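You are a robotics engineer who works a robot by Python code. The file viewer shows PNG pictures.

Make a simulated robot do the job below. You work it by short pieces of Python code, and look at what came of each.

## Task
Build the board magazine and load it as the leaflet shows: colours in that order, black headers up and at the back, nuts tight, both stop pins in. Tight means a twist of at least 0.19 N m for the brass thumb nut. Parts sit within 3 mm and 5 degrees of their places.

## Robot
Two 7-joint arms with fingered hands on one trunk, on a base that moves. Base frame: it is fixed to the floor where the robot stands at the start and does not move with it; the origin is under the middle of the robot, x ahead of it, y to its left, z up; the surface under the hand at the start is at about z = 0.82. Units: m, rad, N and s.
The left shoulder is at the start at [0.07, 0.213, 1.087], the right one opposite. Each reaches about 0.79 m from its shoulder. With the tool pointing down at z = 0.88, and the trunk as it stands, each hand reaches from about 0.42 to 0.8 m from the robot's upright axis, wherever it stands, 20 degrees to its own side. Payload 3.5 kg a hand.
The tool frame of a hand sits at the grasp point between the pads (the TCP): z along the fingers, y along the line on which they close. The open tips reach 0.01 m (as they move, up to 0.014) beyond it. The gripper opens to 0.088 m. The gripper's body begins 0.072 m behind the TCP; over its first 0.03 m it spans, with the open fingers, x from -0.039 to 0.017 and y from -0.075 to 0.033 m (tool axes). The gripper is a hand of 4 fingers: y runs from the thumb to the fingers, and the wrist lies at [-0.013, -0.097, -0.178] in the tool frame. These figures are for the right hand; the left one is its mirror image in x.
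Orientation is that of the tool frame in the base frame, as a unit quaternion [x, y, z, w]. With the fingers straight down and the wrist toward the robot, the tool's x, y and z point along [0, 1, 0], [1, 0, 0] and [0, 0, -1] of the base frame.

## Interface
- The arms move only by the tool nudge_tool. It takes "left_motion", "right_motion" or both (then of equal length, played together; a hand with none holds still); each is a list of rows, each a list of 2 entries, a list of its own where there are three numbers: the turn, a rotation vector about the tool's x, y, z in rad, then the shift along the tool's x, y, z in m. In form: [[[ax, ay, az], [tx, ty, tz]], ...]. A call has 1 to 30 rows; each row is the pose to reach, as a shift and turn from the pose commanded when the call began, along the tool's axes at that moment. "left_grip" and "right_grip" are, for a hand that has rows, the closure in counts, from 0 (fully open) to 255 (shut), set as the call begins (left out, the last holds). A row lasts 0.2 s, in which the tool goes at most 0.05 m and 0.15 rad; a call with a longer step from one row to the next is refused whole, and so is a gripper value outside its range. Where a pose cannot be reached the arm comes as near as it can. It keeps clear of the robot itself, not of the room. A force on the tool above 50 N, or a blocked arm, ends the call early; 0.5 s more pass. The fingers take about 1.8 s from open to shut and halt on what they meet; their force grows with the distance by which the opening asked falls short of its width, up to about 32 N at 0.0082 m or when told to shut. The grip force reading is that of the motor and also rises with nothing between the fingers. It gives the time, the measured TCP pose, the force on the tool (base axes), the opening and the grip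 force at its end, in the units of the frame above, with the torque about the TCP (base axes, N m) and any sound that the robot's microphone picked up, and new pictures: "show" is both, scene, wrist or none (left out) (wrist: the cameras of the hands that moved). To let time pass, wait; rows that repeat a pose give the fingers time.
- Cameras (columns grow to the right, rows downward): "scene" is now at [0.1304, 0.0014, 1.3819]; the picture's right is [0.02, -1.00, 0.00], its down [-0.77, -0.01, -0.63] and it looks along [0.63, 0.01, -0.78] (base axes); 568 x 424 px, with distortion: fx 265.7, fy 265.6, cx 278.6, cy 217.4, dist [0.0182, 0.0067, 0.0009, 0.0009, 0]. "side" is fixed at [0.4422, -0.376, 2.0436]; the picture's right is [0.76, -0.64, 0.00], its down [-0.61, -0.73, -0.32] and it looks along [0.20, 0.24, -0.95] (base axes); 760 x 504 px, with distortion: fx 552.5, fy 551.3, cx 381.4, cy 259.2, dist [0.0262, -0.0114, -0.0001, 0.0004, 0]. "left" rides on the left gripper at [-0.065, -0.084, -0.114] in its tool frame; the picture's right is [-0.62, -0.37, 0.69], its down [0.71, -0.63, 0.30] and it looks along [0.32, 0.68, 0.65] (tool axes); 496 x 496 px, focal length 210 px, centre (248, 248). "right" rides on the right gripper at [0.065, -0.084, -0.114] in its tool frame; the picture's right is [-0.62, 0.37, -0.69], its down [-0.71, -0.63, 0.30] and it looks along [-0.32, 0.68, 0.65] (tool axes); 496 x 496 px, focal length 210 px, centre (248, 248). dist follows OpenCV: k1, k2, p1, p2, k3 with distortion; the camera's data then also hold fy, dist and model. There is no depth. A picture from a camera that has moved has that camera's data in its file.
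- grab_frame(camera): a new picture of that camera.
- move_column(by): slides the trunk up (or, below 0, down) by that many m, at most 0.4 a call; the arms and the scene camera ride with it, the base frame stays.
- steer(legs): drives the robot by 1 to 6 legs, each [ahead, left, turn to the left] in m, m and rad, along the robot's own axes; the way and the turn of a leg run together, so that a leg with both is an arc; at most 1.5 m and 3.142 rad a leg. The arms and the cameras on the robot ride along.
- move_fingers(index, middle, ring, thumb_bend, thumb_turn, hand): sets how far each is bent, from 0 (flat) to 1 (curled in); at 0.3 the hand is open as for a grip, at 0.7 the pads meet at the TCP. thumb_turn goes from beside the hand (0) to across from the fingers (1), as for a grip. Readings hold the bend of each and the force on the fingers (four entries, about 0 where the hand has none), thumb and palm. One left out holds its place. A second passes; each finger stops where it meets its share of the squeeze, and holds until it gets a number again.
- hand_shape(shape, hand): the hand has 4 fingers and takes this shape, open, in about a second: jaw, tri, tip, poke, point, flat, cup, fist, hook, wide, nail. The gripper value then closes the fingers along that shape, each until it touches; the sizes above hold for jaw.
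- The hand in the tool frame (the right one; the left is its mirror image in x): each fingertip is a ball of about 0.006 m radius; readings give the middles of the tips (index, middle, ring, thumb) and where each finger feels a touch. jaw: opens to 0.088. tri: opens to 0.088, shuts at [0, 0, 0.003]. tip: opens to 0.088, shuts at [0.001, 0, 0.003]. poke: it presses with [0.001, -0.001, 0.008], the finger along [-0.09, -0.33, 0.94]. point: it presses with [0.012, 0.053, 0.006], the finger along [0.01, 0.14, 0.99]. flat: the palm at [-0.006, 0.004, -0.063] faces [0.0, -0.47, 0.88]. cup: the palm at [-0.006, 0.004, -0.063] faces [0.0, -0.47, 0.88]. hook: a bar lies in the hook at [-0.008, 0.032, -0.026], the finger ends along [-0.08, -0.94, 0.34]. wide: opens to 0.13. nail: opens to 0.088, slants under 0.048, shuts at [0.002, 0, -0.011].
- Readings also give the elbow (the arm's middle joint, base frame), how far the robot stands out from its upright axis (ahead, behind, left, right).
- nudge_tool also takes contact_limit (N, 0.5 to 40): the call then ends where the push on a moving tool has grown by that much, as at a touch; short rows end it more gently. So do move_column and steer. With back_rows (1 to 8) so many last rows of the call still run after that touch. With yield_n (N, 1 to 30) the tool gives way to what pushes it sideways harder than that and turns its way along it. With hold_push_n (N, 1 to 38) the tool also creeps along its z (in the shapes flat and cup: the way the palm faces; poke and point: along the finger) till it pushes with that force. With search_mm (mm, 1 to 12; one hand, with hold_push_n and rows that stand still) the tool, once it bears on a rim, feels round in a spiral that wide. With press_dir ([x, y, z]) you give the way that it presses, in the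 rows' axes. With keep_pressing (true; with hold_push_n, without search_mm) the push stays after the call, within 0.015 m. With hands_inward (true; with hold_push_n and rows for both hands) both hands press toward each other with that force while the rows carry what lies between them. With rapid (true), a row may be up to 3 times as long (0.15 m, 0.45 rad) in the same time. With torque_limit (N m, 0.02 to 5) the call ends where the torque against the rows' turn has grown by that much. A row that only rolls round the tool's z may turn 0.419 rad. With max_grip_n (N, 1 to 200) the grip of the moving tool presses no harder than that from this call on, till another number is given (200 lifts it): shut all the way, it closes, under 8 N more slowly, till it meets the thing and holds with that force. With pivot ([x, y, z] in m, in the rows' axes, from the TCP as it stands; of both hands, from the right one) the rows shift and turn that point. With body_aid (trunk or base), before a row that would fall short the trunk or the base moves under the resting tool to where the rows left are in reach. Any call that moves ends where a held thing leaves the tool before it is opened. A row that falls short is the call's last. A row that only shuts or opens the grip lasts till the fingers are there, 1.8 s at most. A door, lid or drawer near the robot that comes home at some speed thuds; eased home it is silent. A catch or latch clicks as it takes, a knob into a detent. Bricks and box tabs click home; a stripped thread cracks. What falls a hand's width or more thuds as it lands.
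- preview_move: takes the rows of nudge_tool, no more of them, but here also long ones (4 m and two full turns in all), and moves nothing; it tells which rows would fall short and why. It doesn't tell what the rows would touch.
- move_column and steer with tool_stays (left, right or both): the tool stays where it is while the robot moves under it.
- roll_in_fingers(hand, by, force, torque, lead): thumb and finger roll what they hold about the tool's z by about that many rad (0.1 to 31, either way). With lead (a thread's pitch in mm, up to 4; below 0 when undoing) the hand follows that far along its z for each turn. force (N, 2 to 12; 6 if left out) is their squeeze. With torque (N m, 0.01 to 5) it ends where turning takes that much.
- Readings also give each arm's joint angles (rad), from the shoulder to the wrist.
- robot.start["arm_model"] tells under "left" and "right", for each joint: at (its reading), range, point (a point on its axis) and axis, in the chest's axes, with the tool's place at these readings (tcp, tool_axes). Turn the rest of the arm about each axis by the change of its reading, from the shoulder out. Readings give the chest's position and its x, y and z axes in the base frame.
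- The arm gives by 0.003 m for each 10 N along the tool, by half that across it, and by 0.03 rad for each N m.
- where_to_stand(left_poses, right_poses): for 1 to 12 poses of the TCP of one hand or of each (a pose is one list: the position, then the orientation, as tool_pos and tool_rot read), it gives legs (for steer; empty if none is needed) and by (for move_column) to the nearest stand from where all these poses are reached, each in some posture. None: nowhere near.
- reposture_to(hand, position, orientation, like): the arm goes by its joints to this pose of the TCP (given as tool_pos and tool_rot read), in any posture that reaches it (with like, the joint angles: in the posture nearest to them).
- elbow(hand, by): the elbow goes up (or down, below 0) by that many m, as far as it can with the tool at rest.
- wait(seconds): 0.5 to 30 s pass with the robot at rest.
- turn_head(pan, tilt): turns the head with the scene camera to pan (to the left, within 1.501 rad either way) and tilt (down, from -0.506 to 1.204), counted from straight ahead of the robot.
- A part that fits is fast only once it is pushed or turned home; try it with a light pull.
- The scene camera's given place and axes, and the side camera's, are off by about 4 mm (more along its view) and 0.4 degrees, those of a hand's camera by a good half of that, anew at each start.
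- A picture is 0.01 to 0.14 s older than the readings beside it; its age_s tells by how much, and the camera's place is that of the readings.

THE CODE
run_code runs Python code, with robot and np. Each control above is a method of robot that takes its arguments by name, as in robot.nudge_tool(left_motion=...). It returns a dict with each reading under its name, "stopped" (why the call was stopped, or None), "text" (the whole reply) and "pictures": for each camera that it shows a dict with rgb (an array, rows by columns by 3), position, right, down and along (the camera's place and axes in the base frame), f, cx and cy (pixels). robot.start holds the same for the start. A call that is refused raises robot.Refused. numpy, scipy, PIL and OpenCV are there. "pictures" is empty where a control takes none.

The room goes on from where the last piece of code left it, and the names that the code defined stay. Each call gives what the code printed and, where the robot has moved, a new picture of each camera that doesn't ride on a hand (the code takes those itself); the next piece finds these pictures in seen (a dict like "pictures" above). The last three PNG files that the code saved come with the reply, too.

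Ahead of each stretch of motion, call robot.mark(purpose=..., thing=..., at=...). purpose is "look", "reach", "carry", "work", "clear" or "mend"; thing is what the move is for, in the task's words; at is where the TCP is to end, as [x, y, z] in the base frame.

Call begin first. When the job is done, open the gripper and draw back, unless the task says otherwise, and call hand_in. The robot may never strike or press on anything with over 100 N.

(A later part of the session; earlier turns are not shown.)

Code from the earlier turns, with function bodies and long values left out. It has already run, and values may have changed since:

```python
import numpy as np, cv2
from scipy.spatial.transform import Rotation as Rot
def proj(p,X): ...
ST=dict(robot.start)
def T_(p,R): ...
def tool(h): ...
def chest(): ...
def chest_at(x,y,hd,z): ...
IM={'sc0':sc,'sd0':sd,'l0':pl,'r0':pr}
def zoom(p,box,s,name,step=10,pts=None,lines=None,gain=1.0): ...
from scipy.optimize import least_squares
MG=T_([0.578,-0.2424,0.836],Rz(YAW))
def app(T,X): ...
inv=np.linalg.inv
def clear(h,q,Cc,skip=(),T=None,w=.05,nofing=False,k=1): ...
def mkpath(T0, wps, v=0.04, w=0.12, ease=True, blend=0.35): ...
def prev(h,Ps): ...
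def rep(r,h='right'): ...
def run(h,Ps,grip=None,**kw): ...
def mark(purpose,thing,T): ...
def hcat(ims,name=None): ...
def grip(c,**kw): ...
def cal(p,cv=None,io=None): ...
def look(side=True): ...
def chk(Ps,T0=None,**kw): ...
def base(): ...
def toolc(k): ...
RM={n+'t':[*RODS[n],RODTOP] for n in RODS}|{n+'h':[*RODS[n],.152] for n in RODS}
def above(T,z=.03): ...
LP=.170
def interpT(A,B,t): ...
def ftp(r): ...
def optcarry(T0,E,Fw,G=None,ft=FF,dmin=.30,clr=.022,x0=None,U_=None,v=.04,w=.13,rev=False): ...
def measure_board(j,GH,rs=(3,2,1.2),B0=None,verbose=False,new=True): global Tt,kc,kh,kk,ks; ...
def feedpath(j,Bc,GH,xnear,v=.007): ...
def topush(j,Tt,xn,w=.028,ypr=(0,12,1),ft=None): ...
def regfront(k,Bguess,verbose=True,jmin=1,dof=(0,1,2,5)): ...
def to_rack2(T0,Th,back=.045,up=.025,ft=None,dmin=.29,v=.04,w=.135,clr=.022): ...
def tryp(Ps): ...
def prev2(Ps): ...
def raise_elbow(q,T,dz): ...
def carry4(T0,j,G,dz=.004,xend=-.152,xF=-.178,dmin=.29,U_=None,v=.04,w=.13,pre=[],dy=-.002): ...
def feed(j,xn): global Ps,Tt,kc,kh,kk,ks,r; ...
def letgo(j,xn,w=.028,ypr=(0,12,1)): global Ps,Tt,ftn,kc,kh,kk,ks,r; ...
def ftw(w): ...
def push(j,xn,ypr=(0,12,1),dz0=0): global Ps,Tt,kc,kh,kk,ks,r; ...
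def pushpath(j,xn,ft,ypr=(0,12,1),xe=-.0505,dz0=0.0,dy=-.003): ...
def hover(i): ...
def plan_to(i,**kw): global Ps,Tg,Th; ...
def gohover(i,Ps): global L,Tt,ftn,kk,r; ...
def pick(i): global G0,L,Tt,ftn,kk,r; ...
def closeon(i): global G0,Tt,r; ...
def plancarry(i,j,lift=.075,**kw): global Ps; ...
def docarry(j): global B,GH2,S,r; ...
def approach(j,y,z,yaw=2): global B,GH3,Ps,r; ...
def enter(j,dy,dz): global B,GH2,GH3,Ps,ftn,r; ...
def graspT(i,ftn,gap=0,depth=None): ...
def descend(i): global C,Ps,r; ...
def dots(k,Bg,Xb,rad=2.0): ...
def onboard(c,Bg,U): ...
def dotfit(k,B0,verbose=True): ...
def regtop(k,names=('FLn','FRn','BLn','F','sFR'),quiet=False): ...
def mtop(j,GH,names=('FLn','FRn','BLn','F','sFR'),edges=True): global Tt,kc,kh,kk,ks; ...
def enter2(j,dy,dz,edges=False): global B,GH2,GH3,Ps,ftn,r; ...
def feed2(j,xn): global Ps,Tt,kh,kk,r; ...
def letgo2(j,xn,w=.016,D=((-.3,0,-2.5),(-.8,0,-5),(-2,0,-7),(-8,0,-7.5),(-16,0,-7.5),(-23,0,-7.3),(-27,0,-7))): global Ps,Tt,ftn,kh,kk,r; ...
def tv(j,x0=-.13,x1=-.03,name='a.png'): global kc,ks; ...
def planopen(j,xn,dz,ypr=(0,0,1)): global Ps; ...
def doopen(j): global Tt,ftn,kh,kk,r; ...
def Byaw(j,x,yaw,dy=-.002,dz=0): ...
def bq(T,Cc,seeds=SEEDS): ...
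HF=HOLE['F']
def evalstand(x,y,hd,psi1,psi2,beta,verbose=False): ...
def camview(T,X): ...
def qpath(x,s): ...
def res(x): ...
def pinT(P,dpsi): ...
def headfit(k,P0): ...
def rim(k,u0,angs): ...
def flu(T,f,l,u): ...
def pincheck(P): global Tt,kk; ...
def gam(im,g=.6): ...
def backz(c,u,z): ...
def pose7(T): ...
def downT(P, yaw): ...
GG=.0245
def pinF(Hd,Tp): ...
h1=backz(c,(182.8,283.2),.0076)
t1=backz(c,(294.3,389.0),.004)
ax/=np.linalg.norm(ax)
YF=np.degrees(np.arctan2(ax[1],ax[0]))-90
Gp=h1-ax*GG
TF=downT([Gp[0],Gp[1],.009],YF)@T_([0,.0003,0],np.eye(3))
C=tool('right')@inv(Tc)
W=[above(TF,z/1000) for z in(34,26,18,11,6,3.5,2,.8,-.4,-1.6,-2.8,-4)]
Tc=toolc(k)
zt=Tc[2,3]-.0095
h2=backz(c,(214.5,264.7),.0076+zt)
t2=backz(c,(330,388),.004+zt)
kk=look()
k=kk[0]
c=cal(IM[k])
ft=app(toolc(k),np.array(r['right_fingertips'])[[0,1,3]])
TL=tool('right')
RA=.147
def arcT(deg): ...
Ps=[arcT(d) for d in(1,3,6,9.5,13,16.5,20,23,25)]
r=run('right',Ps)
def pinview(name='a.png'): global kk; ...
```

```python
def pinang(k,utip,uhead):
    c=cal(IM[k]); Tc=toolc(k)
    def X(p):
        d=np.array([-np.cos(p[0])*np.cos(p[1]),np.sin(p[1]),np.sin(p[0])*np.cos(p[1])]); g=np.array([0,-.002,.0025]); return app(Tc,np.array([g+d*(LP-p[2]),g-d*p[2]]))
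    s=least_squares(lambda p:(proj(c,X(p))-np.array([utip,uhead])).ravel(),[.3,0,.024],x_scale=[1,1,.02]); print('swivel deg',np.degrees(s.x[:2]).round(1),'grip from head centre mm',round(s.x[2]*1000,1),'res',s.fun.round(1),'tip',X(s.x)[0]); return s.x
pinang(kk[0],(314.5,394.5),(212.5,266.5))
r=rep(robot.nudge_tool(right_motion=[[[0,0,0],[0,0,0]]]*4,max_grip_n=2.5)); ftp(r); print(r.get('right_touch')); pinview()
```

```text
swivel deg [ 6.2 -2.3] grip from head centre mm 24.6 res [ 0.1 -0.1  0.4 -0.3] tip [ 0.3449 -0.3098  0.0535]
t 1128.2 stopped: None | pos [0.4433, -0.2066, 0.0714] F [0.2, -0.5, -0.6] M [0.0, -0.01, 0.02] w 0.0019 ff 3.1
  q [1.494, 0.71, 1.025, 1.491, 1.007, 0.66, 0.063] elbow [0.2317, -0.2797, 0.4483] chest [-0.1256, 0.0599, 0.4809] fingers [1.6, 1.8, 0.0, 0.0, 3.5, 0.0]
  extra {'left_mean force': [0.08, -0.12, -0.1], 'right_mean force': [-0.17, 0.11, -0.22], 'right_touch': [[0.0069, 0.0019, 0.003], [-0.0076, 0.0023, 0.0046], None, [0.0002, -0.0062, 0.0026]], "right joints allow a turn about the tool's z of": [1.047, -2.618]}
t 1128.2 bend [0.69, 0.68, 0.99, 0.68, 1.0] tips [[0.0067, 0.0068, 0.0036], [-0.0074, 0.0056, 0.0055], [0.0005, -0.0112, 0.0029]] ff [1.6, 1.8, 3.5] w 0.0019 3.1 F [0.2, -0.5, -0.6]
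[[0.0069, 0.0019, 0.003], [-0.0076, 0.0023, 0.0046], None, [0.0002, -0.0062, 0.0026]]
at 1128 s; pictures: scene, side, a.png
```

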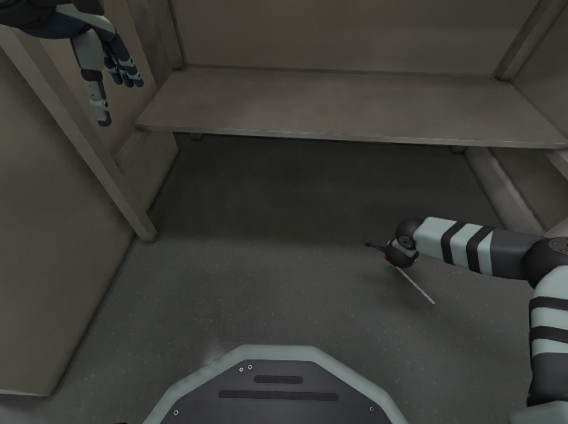

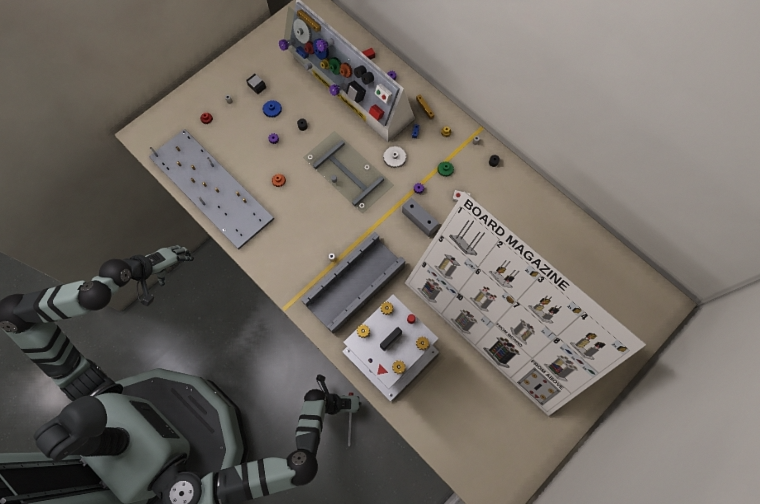

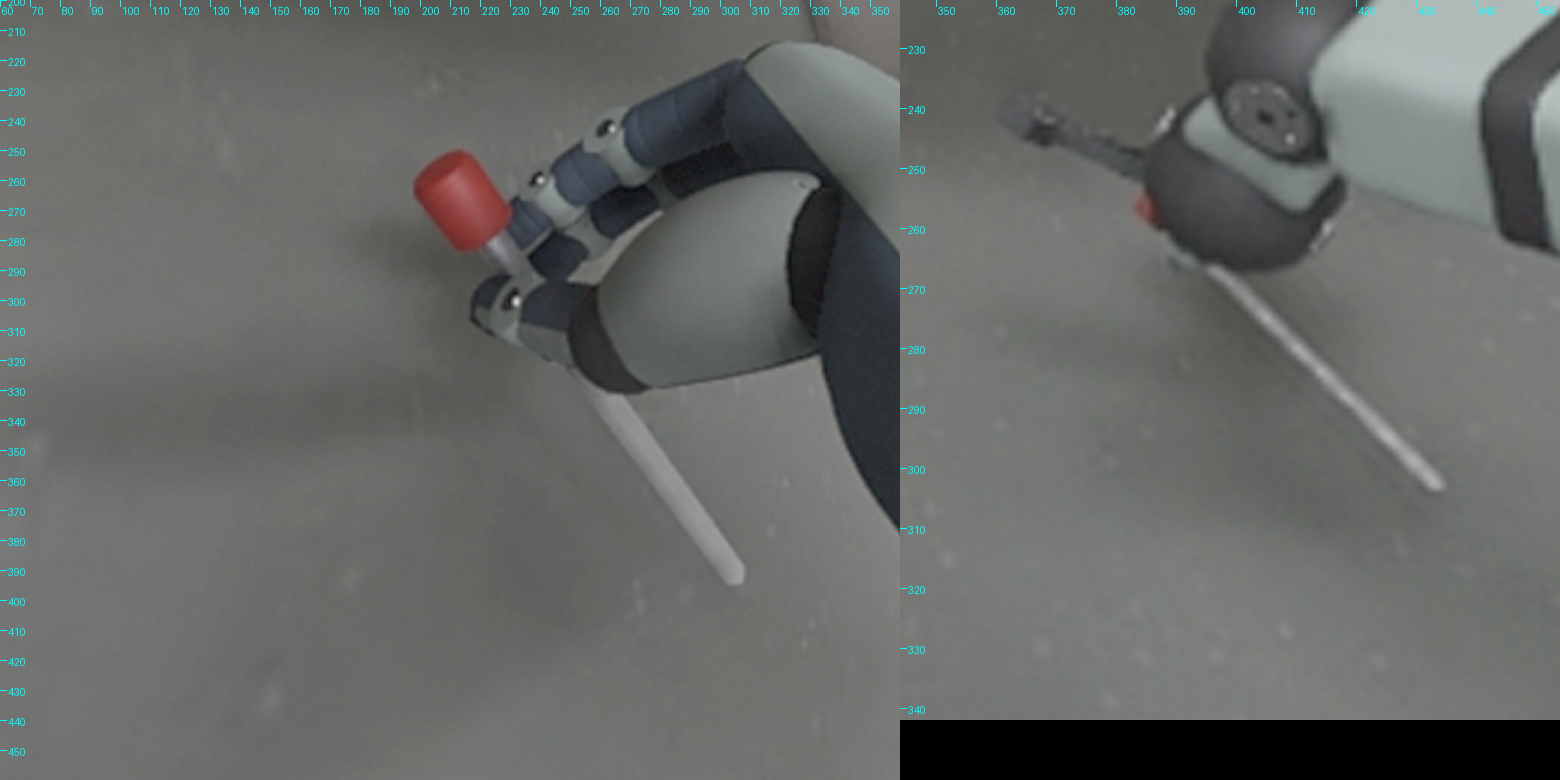

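```python
pinang(kk[0],(306,393.5),(214,266.5))
r=rep(robot.nudge_tool(right_motion=[[[0,0,0],[0,0,0]]]*4,max_grip_n=1.2)); ftp(r); print(r.get('right_touch')); pinview()
```

```text
swivel deg [ 9.7 -2.6] grip from head centre mm 24.3 res [ 0.2 -0.1  0.6 -0.4] tip [ 0.345  -0.3087  0.0446]
t 1129.1 stopped: None | pos [0.4433, -0.2067, 0.0715] F [1.0, -0.6, -0.1] M [0.04, 0.03, -0.01] w 0.0024 ff 1.3
  q [1.496, 0.71, 1.025, 1.491, 1.007, 0.66, 0.063] elbow [0.2317, -0.2797, 0.4483] chest [-0.1256, 0.0599, 0.4809] fingers [0.8, 1.5, 0.0, 0.0, 2.3, 0.0]
  extra {'left_mean force': [0.1, -0.17, 0.01], 'right_mean force': [-0.04, 0.07, -0.34], 'right_touch': [[0.0069, 0.004, 0.0002], [-0.0072, 0.0023, 0.0045], None, [-0.0009, -0.0051, 0.0028]], "right joints allow a turn about the tool's z of": [1.047, -2.618]}
t 1129.1 bend [0.68, 0.68, 0.97, 0.67, 1.0] tips [[0.0068, 0.0077, 0.0044], [-0.0074, 0.0056, 0.0055], [0.0004, -0.01, 0.0034]] ff [0.8, 1.5, 2.3] w 0.0024 1.3 F [1.0, -0.6, -0.1]
[[0.0069, 0.004, 0.0002], [-0.0072, 0.0023, 0.0045], None, [-0.0009, -0.0051, 0.0028]]
at 1129 s; pictures: scene, side, a.png
```

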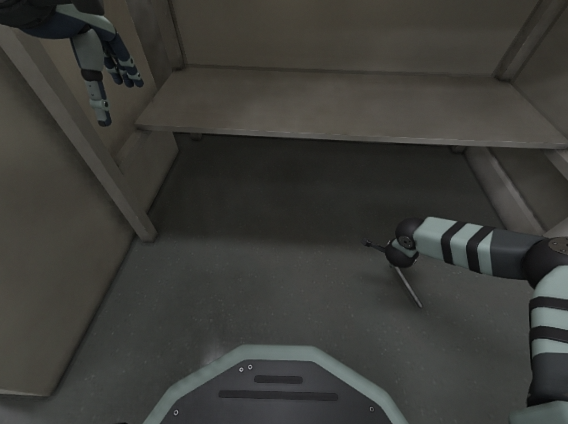

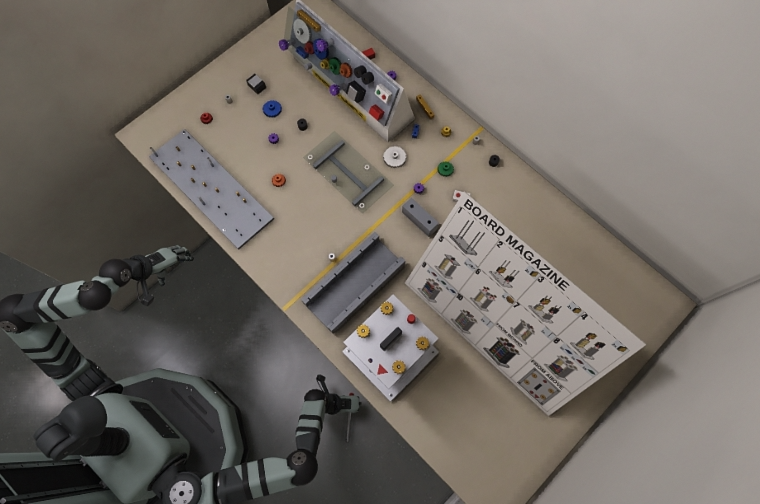

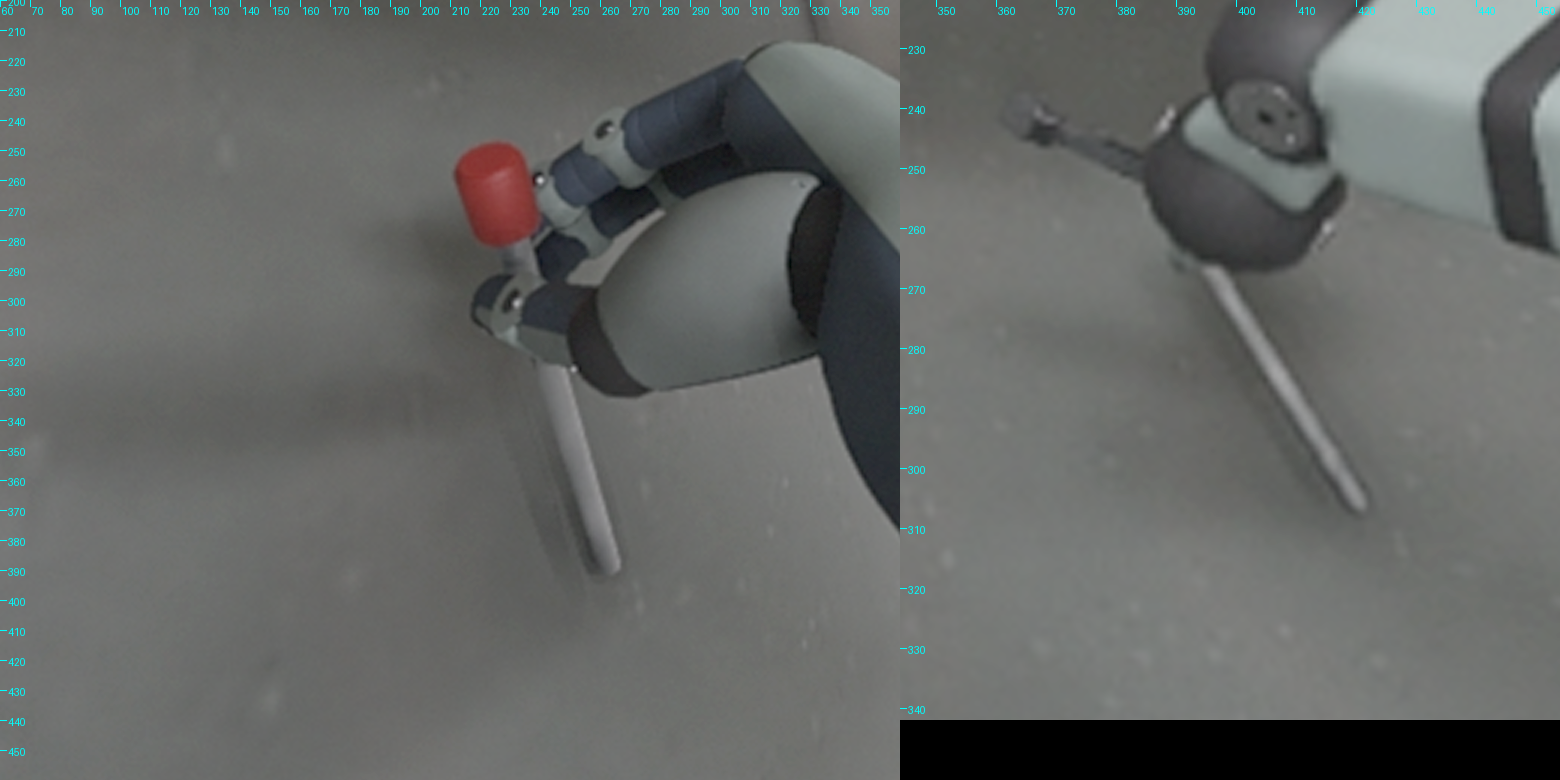

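```python
pinang(kk[0],(261.5,390.5),(225.5,264))
T0=tool('right'); Dd=T0[:3,3]-arcT(25)[:3,3]
def arcC(d): T=arcT(d); T[:3,3]+=Dd; T[:3,:3]=T0[:3,:3]; return T
Ps=[arcC(d) for d in(26.5,29.5,33,37,41,45,49,53,56,58)]
mark('mend','front stop pin',Ps[-1]); r=run('right',Ps); ftp(r); print(r.get('right_touch')); pinview()
```

```text
swivel deg [28.1 -6.6] grip from head centre mm 24.5 res [-0.2  0.  -0.6  0.2] tip [ 0.3474 -0.2902  0.0012]
t 1131.6 stopped: None | pos [0.4054, -0.2475, 0.1343] F [-0.3, -0.1, -0.1] M [0.01, 0.02, 0.01] w 0.003 ff 1.3
  q [1.688, 0.958, 1.025, 1.801, 1.171, 0.681, 0.096] elbow [0.1891, -0.34, 0.4839] chest [-0.1253, 0.06, 0.4773] fingers [0.6, 0.9, 0.1, 0.0, 1.2, 0.0]
  extra {'right_touch': [[0.0039, 0.0033, 0.0021], [-0.0039, 0.0014, 0.0054], None, [-0.0006, -0.0034, 0.0037]], "right joints allow a turn about the tool's z of": [1.571, -4.712]}
  err mm [-2.3393  1.7357  0.3621] deg [-0.0486  0.1038  0.    ]
t 1131.6 bend [0.69, 0.69, 0.97, 0.67, 1.0] tips [[0.0068, 0.0061, 0.0029], [-0.0069, 0.0058, 0.0042], [0.0003, -0.0096, 0.0017]] ff [0.6, 0.9, 1.2] w 0.003 1.3 F [-0.3, -0.1, -0.1]
[[0.0039, 0.0033, 0.0021], [-0.0039, 0.0014, 0.0054], None, [-0.0006, -0.0034, 0.0037]]
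at 1132 s; pictures: scene, side, a.png
```

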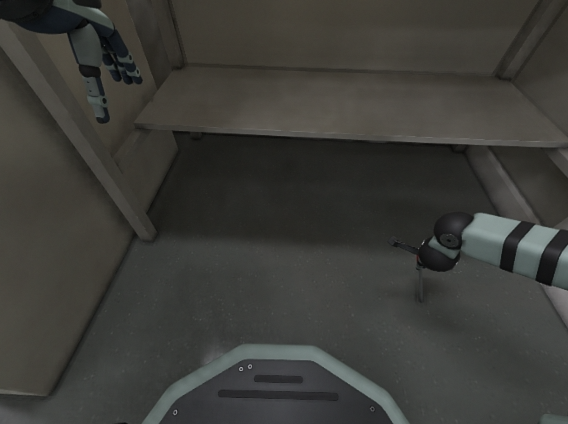

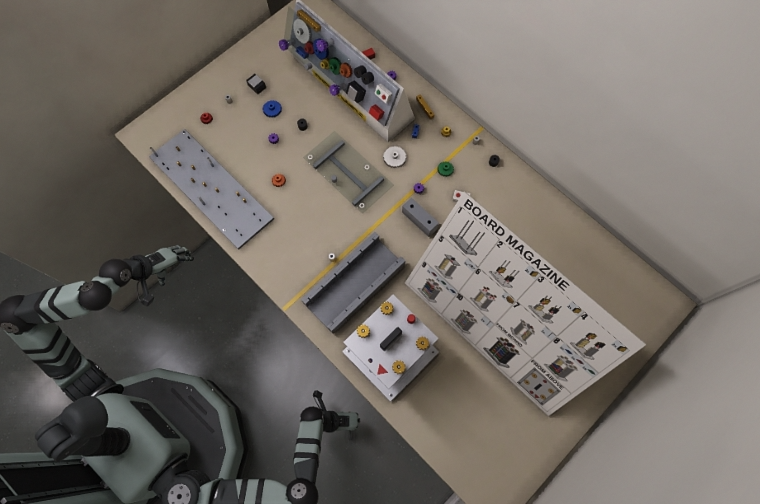

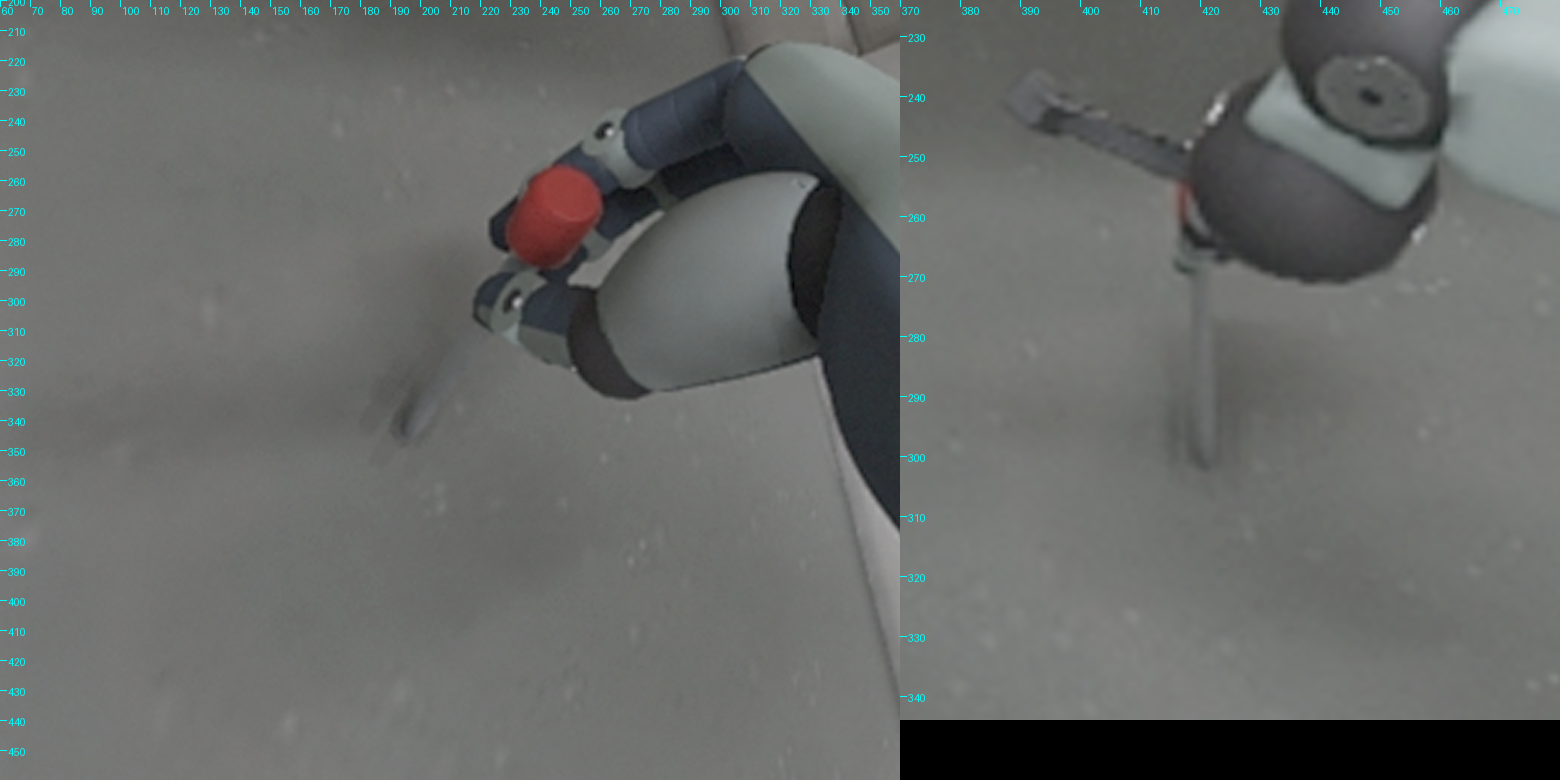

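```python
p=pinang(kk[0],(196.5,346.5),(244.5,272))
T0=tool('right'); g=np.array([0,-.002,.0025]); d=np.array([-np.cos(p[0])*np.cos(p[1]),np.sin(p[1]),np.sin(p[0])*np.cos(p[1])]); Lg=LP-p[2]
tipw=app(T0,g+d*Lg); G0w=app(T0,g); v0=G0w-tipw; rv=np.cross(v0/Lg,[0,0,1]); rv=rv/np.linalg.norm(rv)*np.arccos(v0[2]/Lg); print(np.degrees(np.linalg.norm(rv)))
def stand(f,up=0): return T_(T0[:3,3]+Rot.from_rotvec(rv*f).apply(v0)-v0+[0,0,up],T0[:3,:3])
Ps=[stand(f,u) for f,u in((.05,0),(.15,0),(.28,0),(.42,0),(.56,0),(.7,0),(.82,.0005),(.92,.002),(.98,.005),(1,.009),(1,.012))]; prev('right',Ps)
mark('mend','front stop pin',Ps[-1]); r=run('right',Ps); ftp(r); print(r.get('right_touch')); pinview()
```

```text
swivel deg [63.3 -1.6] grip from head centre mm 25.9 res [0.2 0.1 0.6 0.4] tip [ 0.3597 -0.2933  0.0038]
26.660606206349954
every row is in reach
t 1134.0 stopped: None | pos [0.3627, -0.2945, 0.1621] F [0.2, 0.6, 0.2] M [0.01, -0.01, -0.02] w 0.0013 ff 1.0
  q [1.815, 1.215, 0.99, 1.995, 1.213, 0.712, 0.002] elbow [0.1326, -0.3902, 0.4906] chest [-0.1255, 0.0599, 0.4773] fingers [0.8, 0.6, 0.0, 0.0, 0.9, 0.1]
  extra {'right_touch': [[0.0033, 0.0029, 0.003], [-0.0032, 0.0021, 0.0047], None, [-0.0006, -0.0039, 0.0025]], "right joints allow a turn about the tool's z of": [3.316, -4.363]}
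  err mm [ 1.7414 -0.0196  0.4766] deg [ 0.0486 -0.1038 -0.    ]
t 1134.0 bend [0.69, 0.7, 0.97, 0.68, 1.0] tips [[0.007, 0.0066, 0.0026], [-0.0067, 0.0048, 0.002], [0.0001, -0.0099, 0.0028]] ff [0.8, 0.6, 0.9] w 0.0013 1.0 F [0.2, 0.6, 0.2]
[[0.0033, 0.0029, 0.003], [-0.0032, 0.0021, 0.0047], None, [-0.0006, -0.0039, 0.0025]]
at 1134 s; pictures: scene, side, a.png
```

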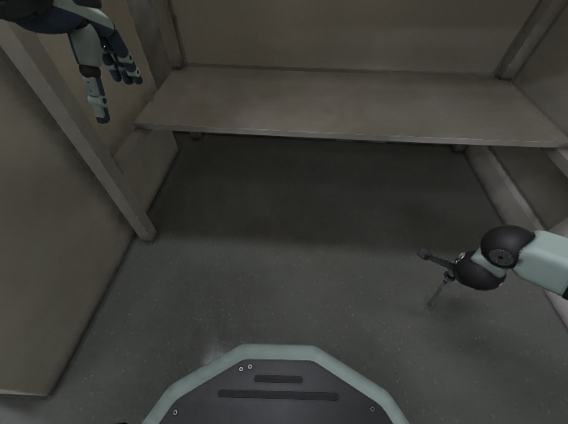

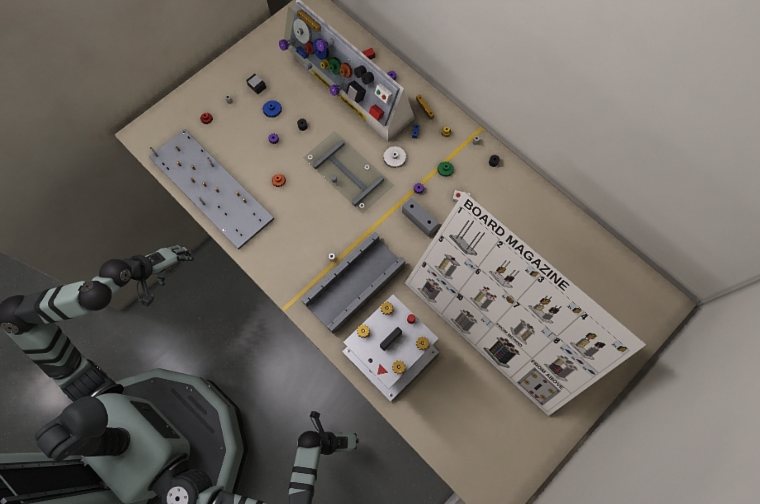

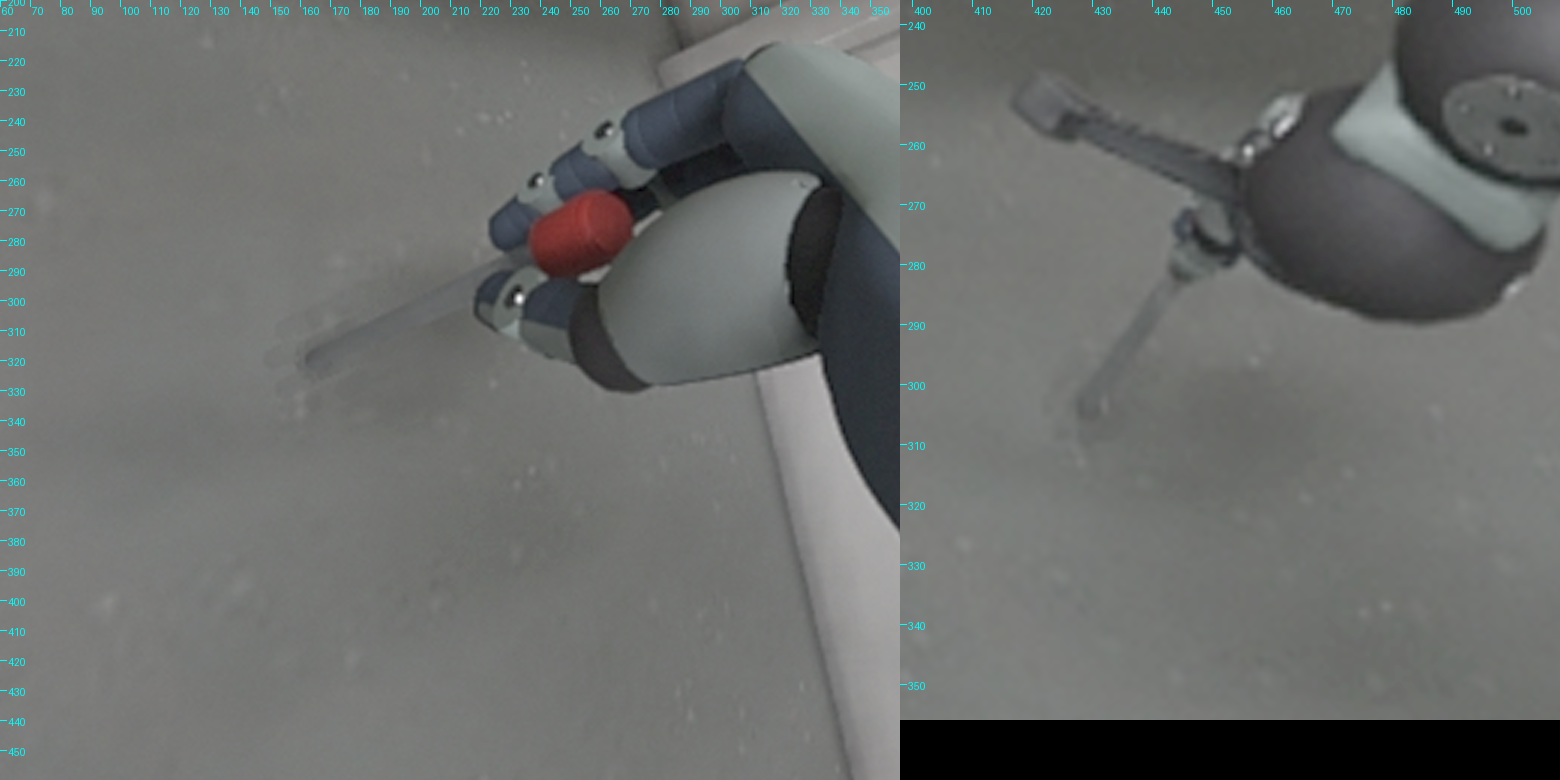

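```python
pinang(kk[0],(162,321),(253.5,277.5))
T0=tool('right'); r=run('right',[above(T0,z/1000) for z in(2,6,10,12)],max_grip_n=4); ftp(r); print(r.get('right_touch')); pinview()
b=base(); qR=np.array(ST['right_joint angles']); qL=np.array(ST['left_joint angles'])
print(min(clear('right',qR,chest_at(*b,z),w=.01) for z in np.arange(.48,1.27,.02)),min(clear('left',qL,chest_at(*b,z),w=.088) for z in np.arange(.48,1.27,.02)),ST['stands out'])
```

```text
swivel deg [83.4 -0.8] grip from head centre mm 25.0 res [0.5 1.2 1.7 3.9] tip [ 0.3478 -0.3047  0.0155]
t 1135.2 stopped: None | pos [0.3621, -0.295, 0.1725] F [0.1, 0.7, 0.1] M [0.0, 0.01, -0.02] w 0.0001 ff 3.6
  q [1.848, 1.22, 1.0, 2.009, 1.258, 0.691, 0.017] elbow [0.1305, -0.3912, 0.495] chest [-0.1254, 0.0598, 0.4773] fingers [2.5, 1.9, 0.0, 0.0, 3.1, 0.0]
  extra {'right_touch': [[0.0044, 0.0029, 0.0025], [-0.0026, 0.0016, 0.0041], None, [-0.001, -0.0023, 0.001]], "right joints allow a turn about the tool's z of": [3.316, -4.363]}
  err mm [-0.6 -0.5 -1.6] deg [-0.  0.  0.]
t 1135.2 bend [0.7, 0.71, 0.99, 0.68, 1.0] tips [[0.0076, 0.0052, 0.003], [-0.0068, 0.0047, 0.0026], [-0.0014, -0.0081, 0.0019]] ff [2.5, 1.9, 3.1] w 0.0001 3.6 F [0.1, 0.7, 0.1]
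[[0.0044, 0.0029, 0.0025], [-0.0026, 0.0016, 0.0041], None, [-0.001, -0.0023, 0.001]]
(0.076, 'table', 'finger') (0.067, 'table', 'finger') [0.524, 0.265, 0.416, 0.554]
at 1135 s; pictures: scene, side, a.png
```

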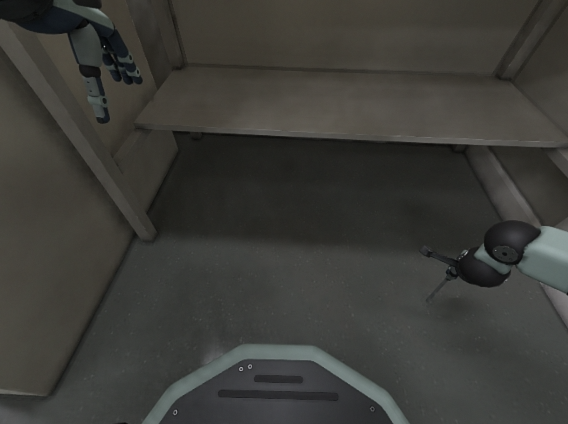

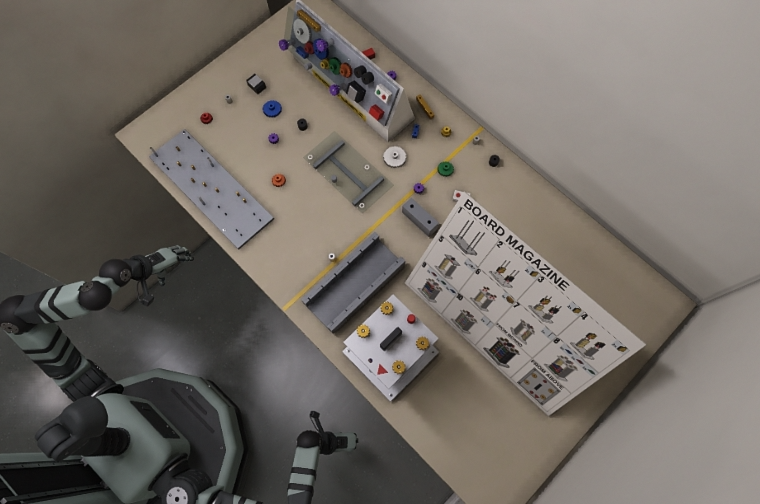

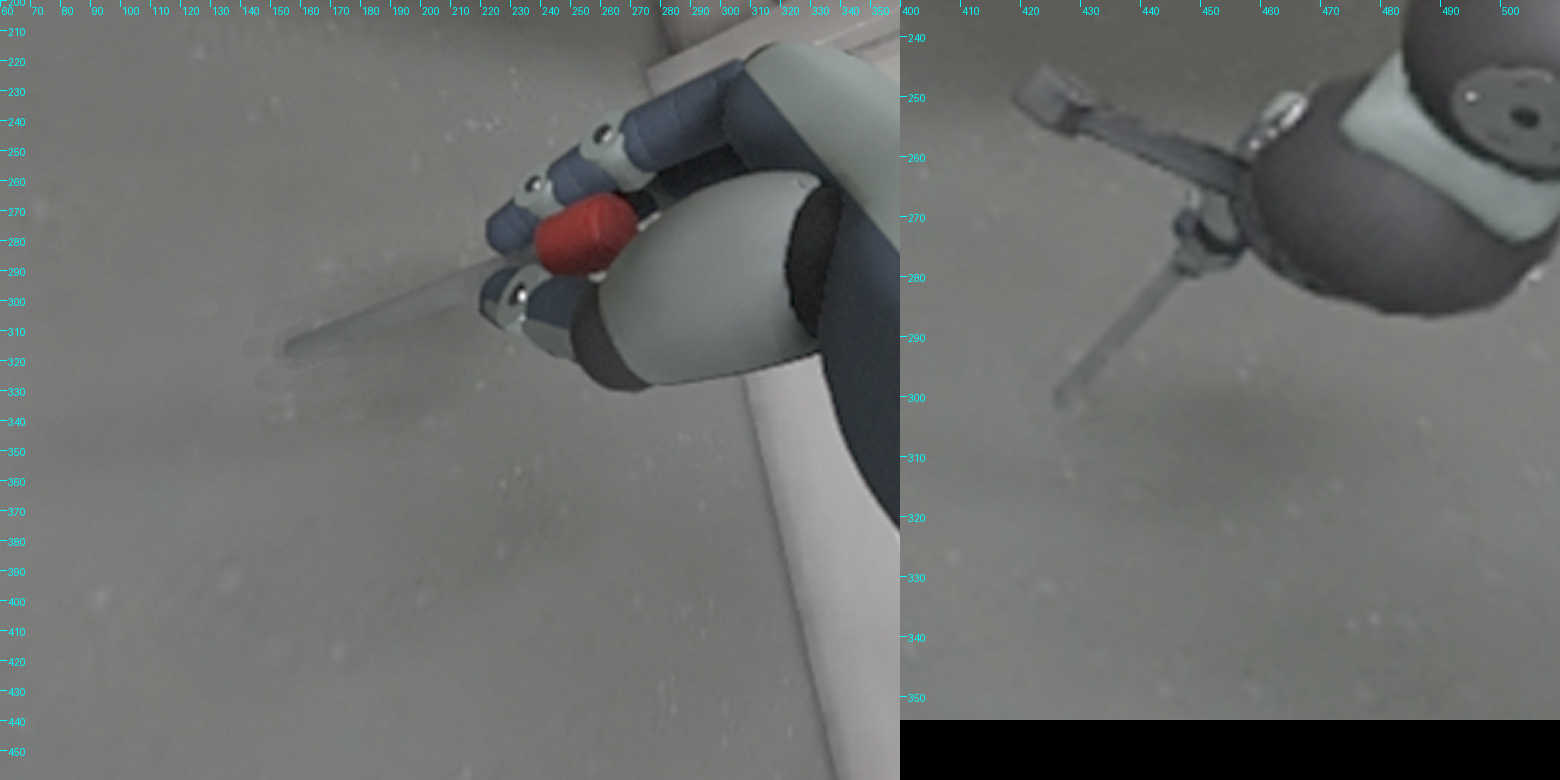

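```python
T0=tool('right'); mark('mend','front stop pin',above(T0,.79))
r=rep(robot.move_column(by=.4)); ftp(r); print(r.get('right_touch')); k1=look()
if not r['stopped'] and r['right_finger forces'][4]>1.5:
    r=rep(robot.move_column(by=.39)); ftp(r); print(r.get('right_touch'))
kk=look(); hcat([zoom(IM[k[0]],(130,230,300,350),4,None,gain=1.5) for k in(k1,kk)],'a.png')
```

```text
t 1140.5 stopped: None | pos [0.3627, -0.2956, 0.5715] F [0.2, -1.3, -0.7] M [-0.01, -0.01, 0.04] w 0.0 ff 4.3
  q [1.838, 1.225, 1.019, 2.012, 1.272, 0.691, 0.019] elbow [0.131, -0.3927, 0.8957] chest [-0.1245, 0.0595, 0.8753] fingers [3.6, 1.4, 0.0, 0.0, 3.7, 0.1]
  extra {'right_touch': [[0.0053, 0.0025, 0.0031], [-0.0031, 0.0019, 0.0046], None, [0.0009, -0.0028, 0.0015]]}
t 1140.5 bend [0.7, 0.71, 1.0, 0.69, 1.0] tips [[0.0076, 0.0052, 0.003], [-0.0074, 0.0029, 0.0034], [0.0, -0.0076, 0.0019]] ff [3.6, 1.4, 3.7] w 0.0 4.3 F [0.2, -1.3, -0.7]
[[0.0053, 0.0025, 0.0031], [-0.0031, 0.0019, 0.0046], None, [0.0009, -0.0028, 0.0015]]
t 1145.9 stopped: None | pos [0.3634, -0.2953, 0.9625] F [1.0, 0.0, 0.7] M [0.02, 0.03, -0.01] w 0.0 ff 4.2
  q [1.836, 1.225, 1.023, 2.014, 1.274, 0.693, 0.021] elbow [0.1312, -0.389, 1.2847] chest [-0.1232, 0.0588, 1.2647] fingers [3.7, 1.3, 0.1, 0.1, 3.7, 0.0]
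  extra {'right_touch': [[0.0046, 0.003, 0.0026], [-0.003, 0.002, 0.0037], None, [0.001, -0.0026, 0.0015]]}
t 1145.9 bend [0.7, 0.71, 1.0, 0.69, 1.0] tips [[0.0076, 0.0052, 0.003], [-0.0074, 0.0029, 0.0034], [0.0, -0.0076, 0.0019]] ff [3.7, 1.3, 3.7] w 0.0 4.2 F [1.0, 0.0, 0.7]
[[0.0046, 0.003, 0.0026], [-0.003, 0.002, 0.0037], None, [0.001, -0.0026, 0.0015]]
at 1146 s; pictures: scene, side, a.png
```

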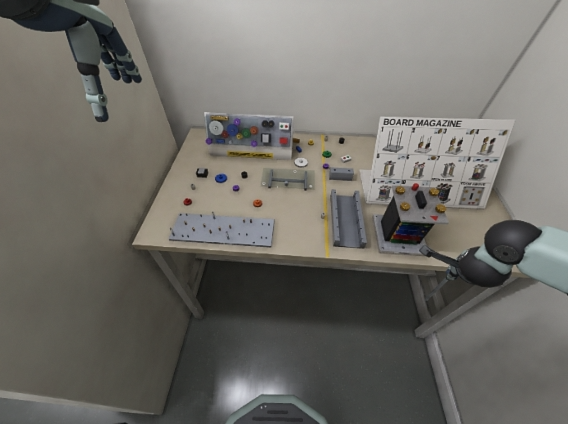

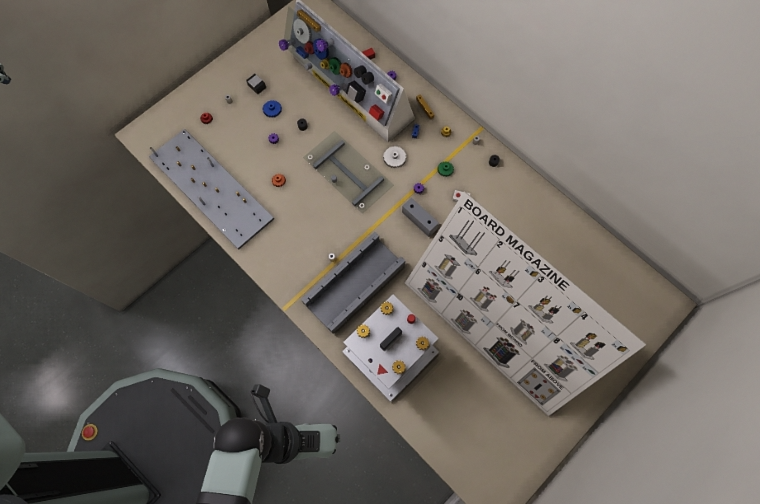

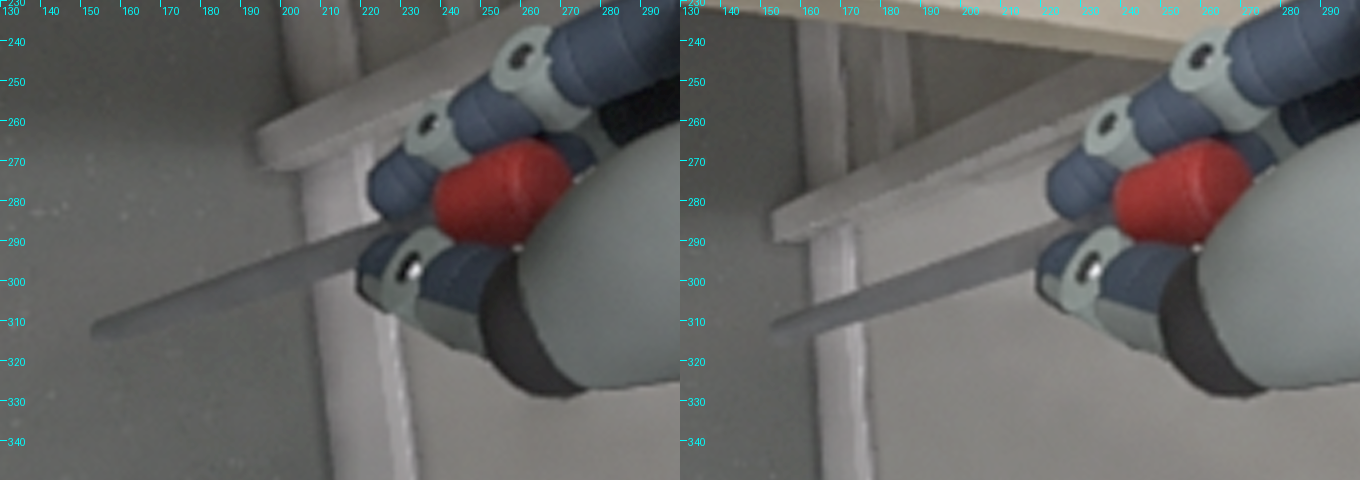

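```python
p=pinang(kk[0],(152.8,313),(255,278))
T0=tool('right'); g=np.array([.0003,-.0008,.0028]); d=np.array([-np.cos(p[0])*np.cos(p[1]),np.sin(p[1]),np.sin(p[0])*np.cos(p[1])]); Lg=LP-p[2]; print(d,Lg)
c=cal(IM[kk[2]]); u=proj(c,app(T0,np.array([g,g+d*Lg]))); m=u.mean(0).astype(int); zoom(IM[kk[2]],(m[0]-30,m[1]-30,m[0]+30,m[1]+30),12,'a.png',pts=u,gain=1.8)
tipT=g+np.array([0,0,1.])*Lg
Cc=chest(); print(base())
for yaw in(35,45,55):
    Tt_=downT([0,0,0],yaw); Tt_[:3,3]=HF+[0,0,.018]-Tt_[:3,:3]@tipT
    Wm=interpT(T0,Tt_,.55); Wm[:3,3]=[.41,-.28,1.13]; W2=interpT(T0,Tt_,.93); W2[:3,3]=Tt_[:3,3]+[-.035,-.008,.018]
    Ps=mkpath(T0,[Wm,W2,Tt_],v=.028,w=.11); held=np.array([g+d*Lg*t for t in np.linspace(0,1,10)])
    print(yaw,len(Ps)); chk(Ps,w=.01,held=held); prev('right',Ps+[above(Tt_,-.08),above(Tt_,-.16)])
    cam=app(Tt_,[.065,-.084,-.114]); print('az hand',np.degrees(np.arctan2(*(HF-cam)[1::-1])).round(),'az scene',np.degrees(np.arctan2(*(HF-c['position'])[1::-1])).round(),{n:camview(Tt_,app(MG,RM[n]))[0].tolist() for n in('F','FLn','FRn','BLn','BRn','bF')})
```

```text
swivel deg [88.9 -0.6] grip from head centre mm 24.4 res [0.6 1.9 1.8 6.1] tip [ 0.358  -0.2965  0.8152]
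[-0.0198 -0.0107  0.9997] 0.1456344080839119
[-0.1253  0.0581  0.138 ]
35 14
42 rows; ik err 0.0002; margin 0.20; q [ 2.05  0.92  1.19  1.07  1.07 -0.43 -1.75] elbow [ 0.182 -0.336  1.348] 
   [(0.018, 'plate*', 'held', 41), (0.033, 'handle*', 'held', 41), (0.036, 'nutFR*', 'held', 41), (0.038, 'slot6*', 'held', 41), (0.042, 'nutFL*', 'held', 41), (0.045, 'stackR*', 'held', 41)]
every row is in reach
az hand -3.0 az scene -32.0 {'F': [149.0, 311.0], 'FLn': [163.0, 266.0], 'FRn': [187.0, 337.0], 'BLn': [202.0, 256.0], 'BRn': [223.0, 316.0], 'bF': [115.0, 320.0]}
45 16
48 rows; ik err 0.0002; margin 0.20; q [ 2.05  0.84  1.13  0.91  1.09 -0.63 -1.96] elbow [ 0.195 -0.318  1.352] 
   [(0.018, 'plate*', 'held', 47), (0.033, 'handle*', 'held', 47), (0.036, 'nutFR*', 'held', 47), (0.038, 'slot6*', 'held', 47), (0.042, 'nutFL*', 'held', 47), (0.045, 'stackR*', 'held', 47)]
every row is in reach
az hand 7.0 az scene -32.0 {'F': [149.0, 311.0], 'FLn': [170.0, 268.0], 'FRn': [182.0, 343.0], 'BLn': [209.0, 265.0], 'BRn': [222.0, 328.0], 'bF': [115.0, 320.0]}
55 17
51 rows; ik err 0.0002; margin 0.20; q [ 2.03  0.72  0.97  0.7   1.09 -0.9  -2.17] elbow [ 0.214 -0.289  1.356] 
   [(0.018, 'plate*', 'held', 50), (0.032, 'handle*', 'held', 50), (0.036, 'nutFR*', 'held', 50), (0.038, 'slot6*', 'held', 50), (0.041, 'nutFL*', 'held', 50), (0.045, 'stackR*', 'held', 50)]
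every row is in reach
az hand 17.0 az scene -32.0 {'F': [149.0, 311.0], 'FLn': [176.0, 272.0], 'FRn': [176.0, 349.0], 'BLn': [215.0, 275.0], 'BRn': [219.0, 341.0], 'bF': [115.0, 320.0]}
at 1146 s; pictures: scene, side, a.png
```

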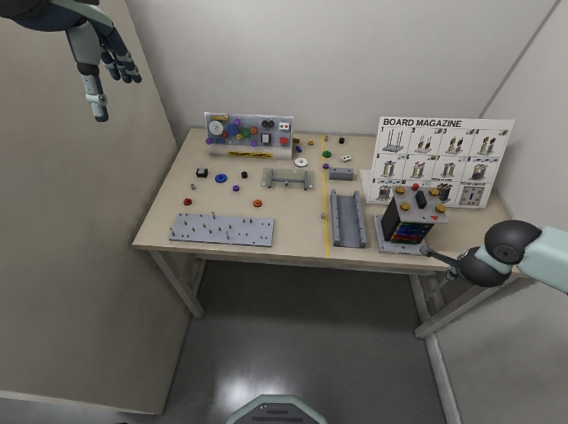

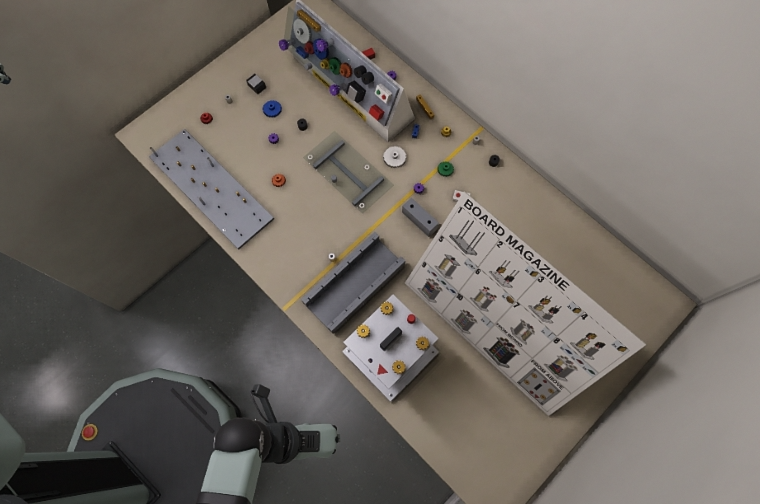

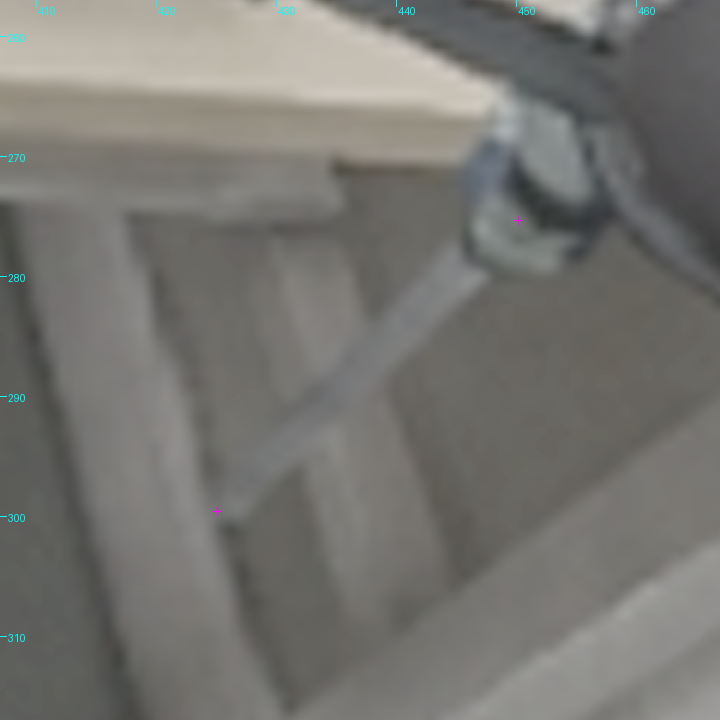

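```python
yaw=45; Tt_=downT([0,0,0],yaw); tipT=g+np.array([-.01,-.005,1.])*Lg; Tt_[:3,3]=HF+[0,0,.018]-Tt_[:3,:3]@tipT
Wm=interpT(T0,Tt_,.55); Wm[:3,3]=[.41,-.28,1.13]; W2=interpT(T0,Tt_,.93); W2[:3,3]=Tt_[:3,3]+[-.035,-.008,.018]
Ps=mkpath(T0,[Wm,W2,Tt_],v=.022,w=.1); Ps=Ps[:-1]+[interpT(Ps[-2],Ps[-1],.7),Ps[-1]]; print(len(Ps))
mark('carry','front stop pin',Ps[-1]); r=run('right',Ps); ftp(r); print(r.get('right_touch'))
kk=look(); c=cal(IM[kk[2]]); u=proj(c,HF)[0].astype(int)
hcat([zoom(IM[kk[0]],(100,235,290,365),5,None,gain=1.3),zoom(IM[kk[2]],(u[0]-40,u[1]-60,u[0]+45,u[1]+25),8,None,gain=1.3)],'a.png')
```

```text
18
t 1150.7 stopped: None | pos [0.5178, -0.2465, 1.156] F [0.0, 0.7, -0.7] M [-0.04, -0.04, 0.02] w 0.0 ff 3.1
  q [2.084, 0.85, 1.07, 0.951, 1.052, -0.642, -1.915] elbow [0.1902, -0.317, 1.36] chest [-0.1226, 0.0591, 1.2636] fingers [3.7, 1.6, 0.1, 0.0, 3.7, 0.0]
  extra {'right_touch': [[0.0045, 0.0029, 0.0023], [-0.0025, 0.0017, 0.0039], None, [0.0015, -0.0033, 0.0021]], "right joints allow a turn about the tool's z of": [2.094, -0.524]}
  err mm [-0.0712  0.3676  1.3339] deg [-0.2298  0.3432 -0.0282]
t 1150.7 bend [0.7, 0.71, 1.0, 0.69, 1.0] tips [[0.0076, 0.0052, 0.003], [-0.0074, 0.0029, 0.0034], [0.0, -0.0076, 0.0019]] ff [3.7, 1.6, 3.7] w 0.0 3.1 F [0.0, 0.7, -0.7]
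[[0.0045, 0.0029, 0.0023], [-0.0025, 0.0017, 0.0039], None, [0.0015, -0.0033, 0.0021]]
at 1151 s; pictures: scene, side, a.png
```

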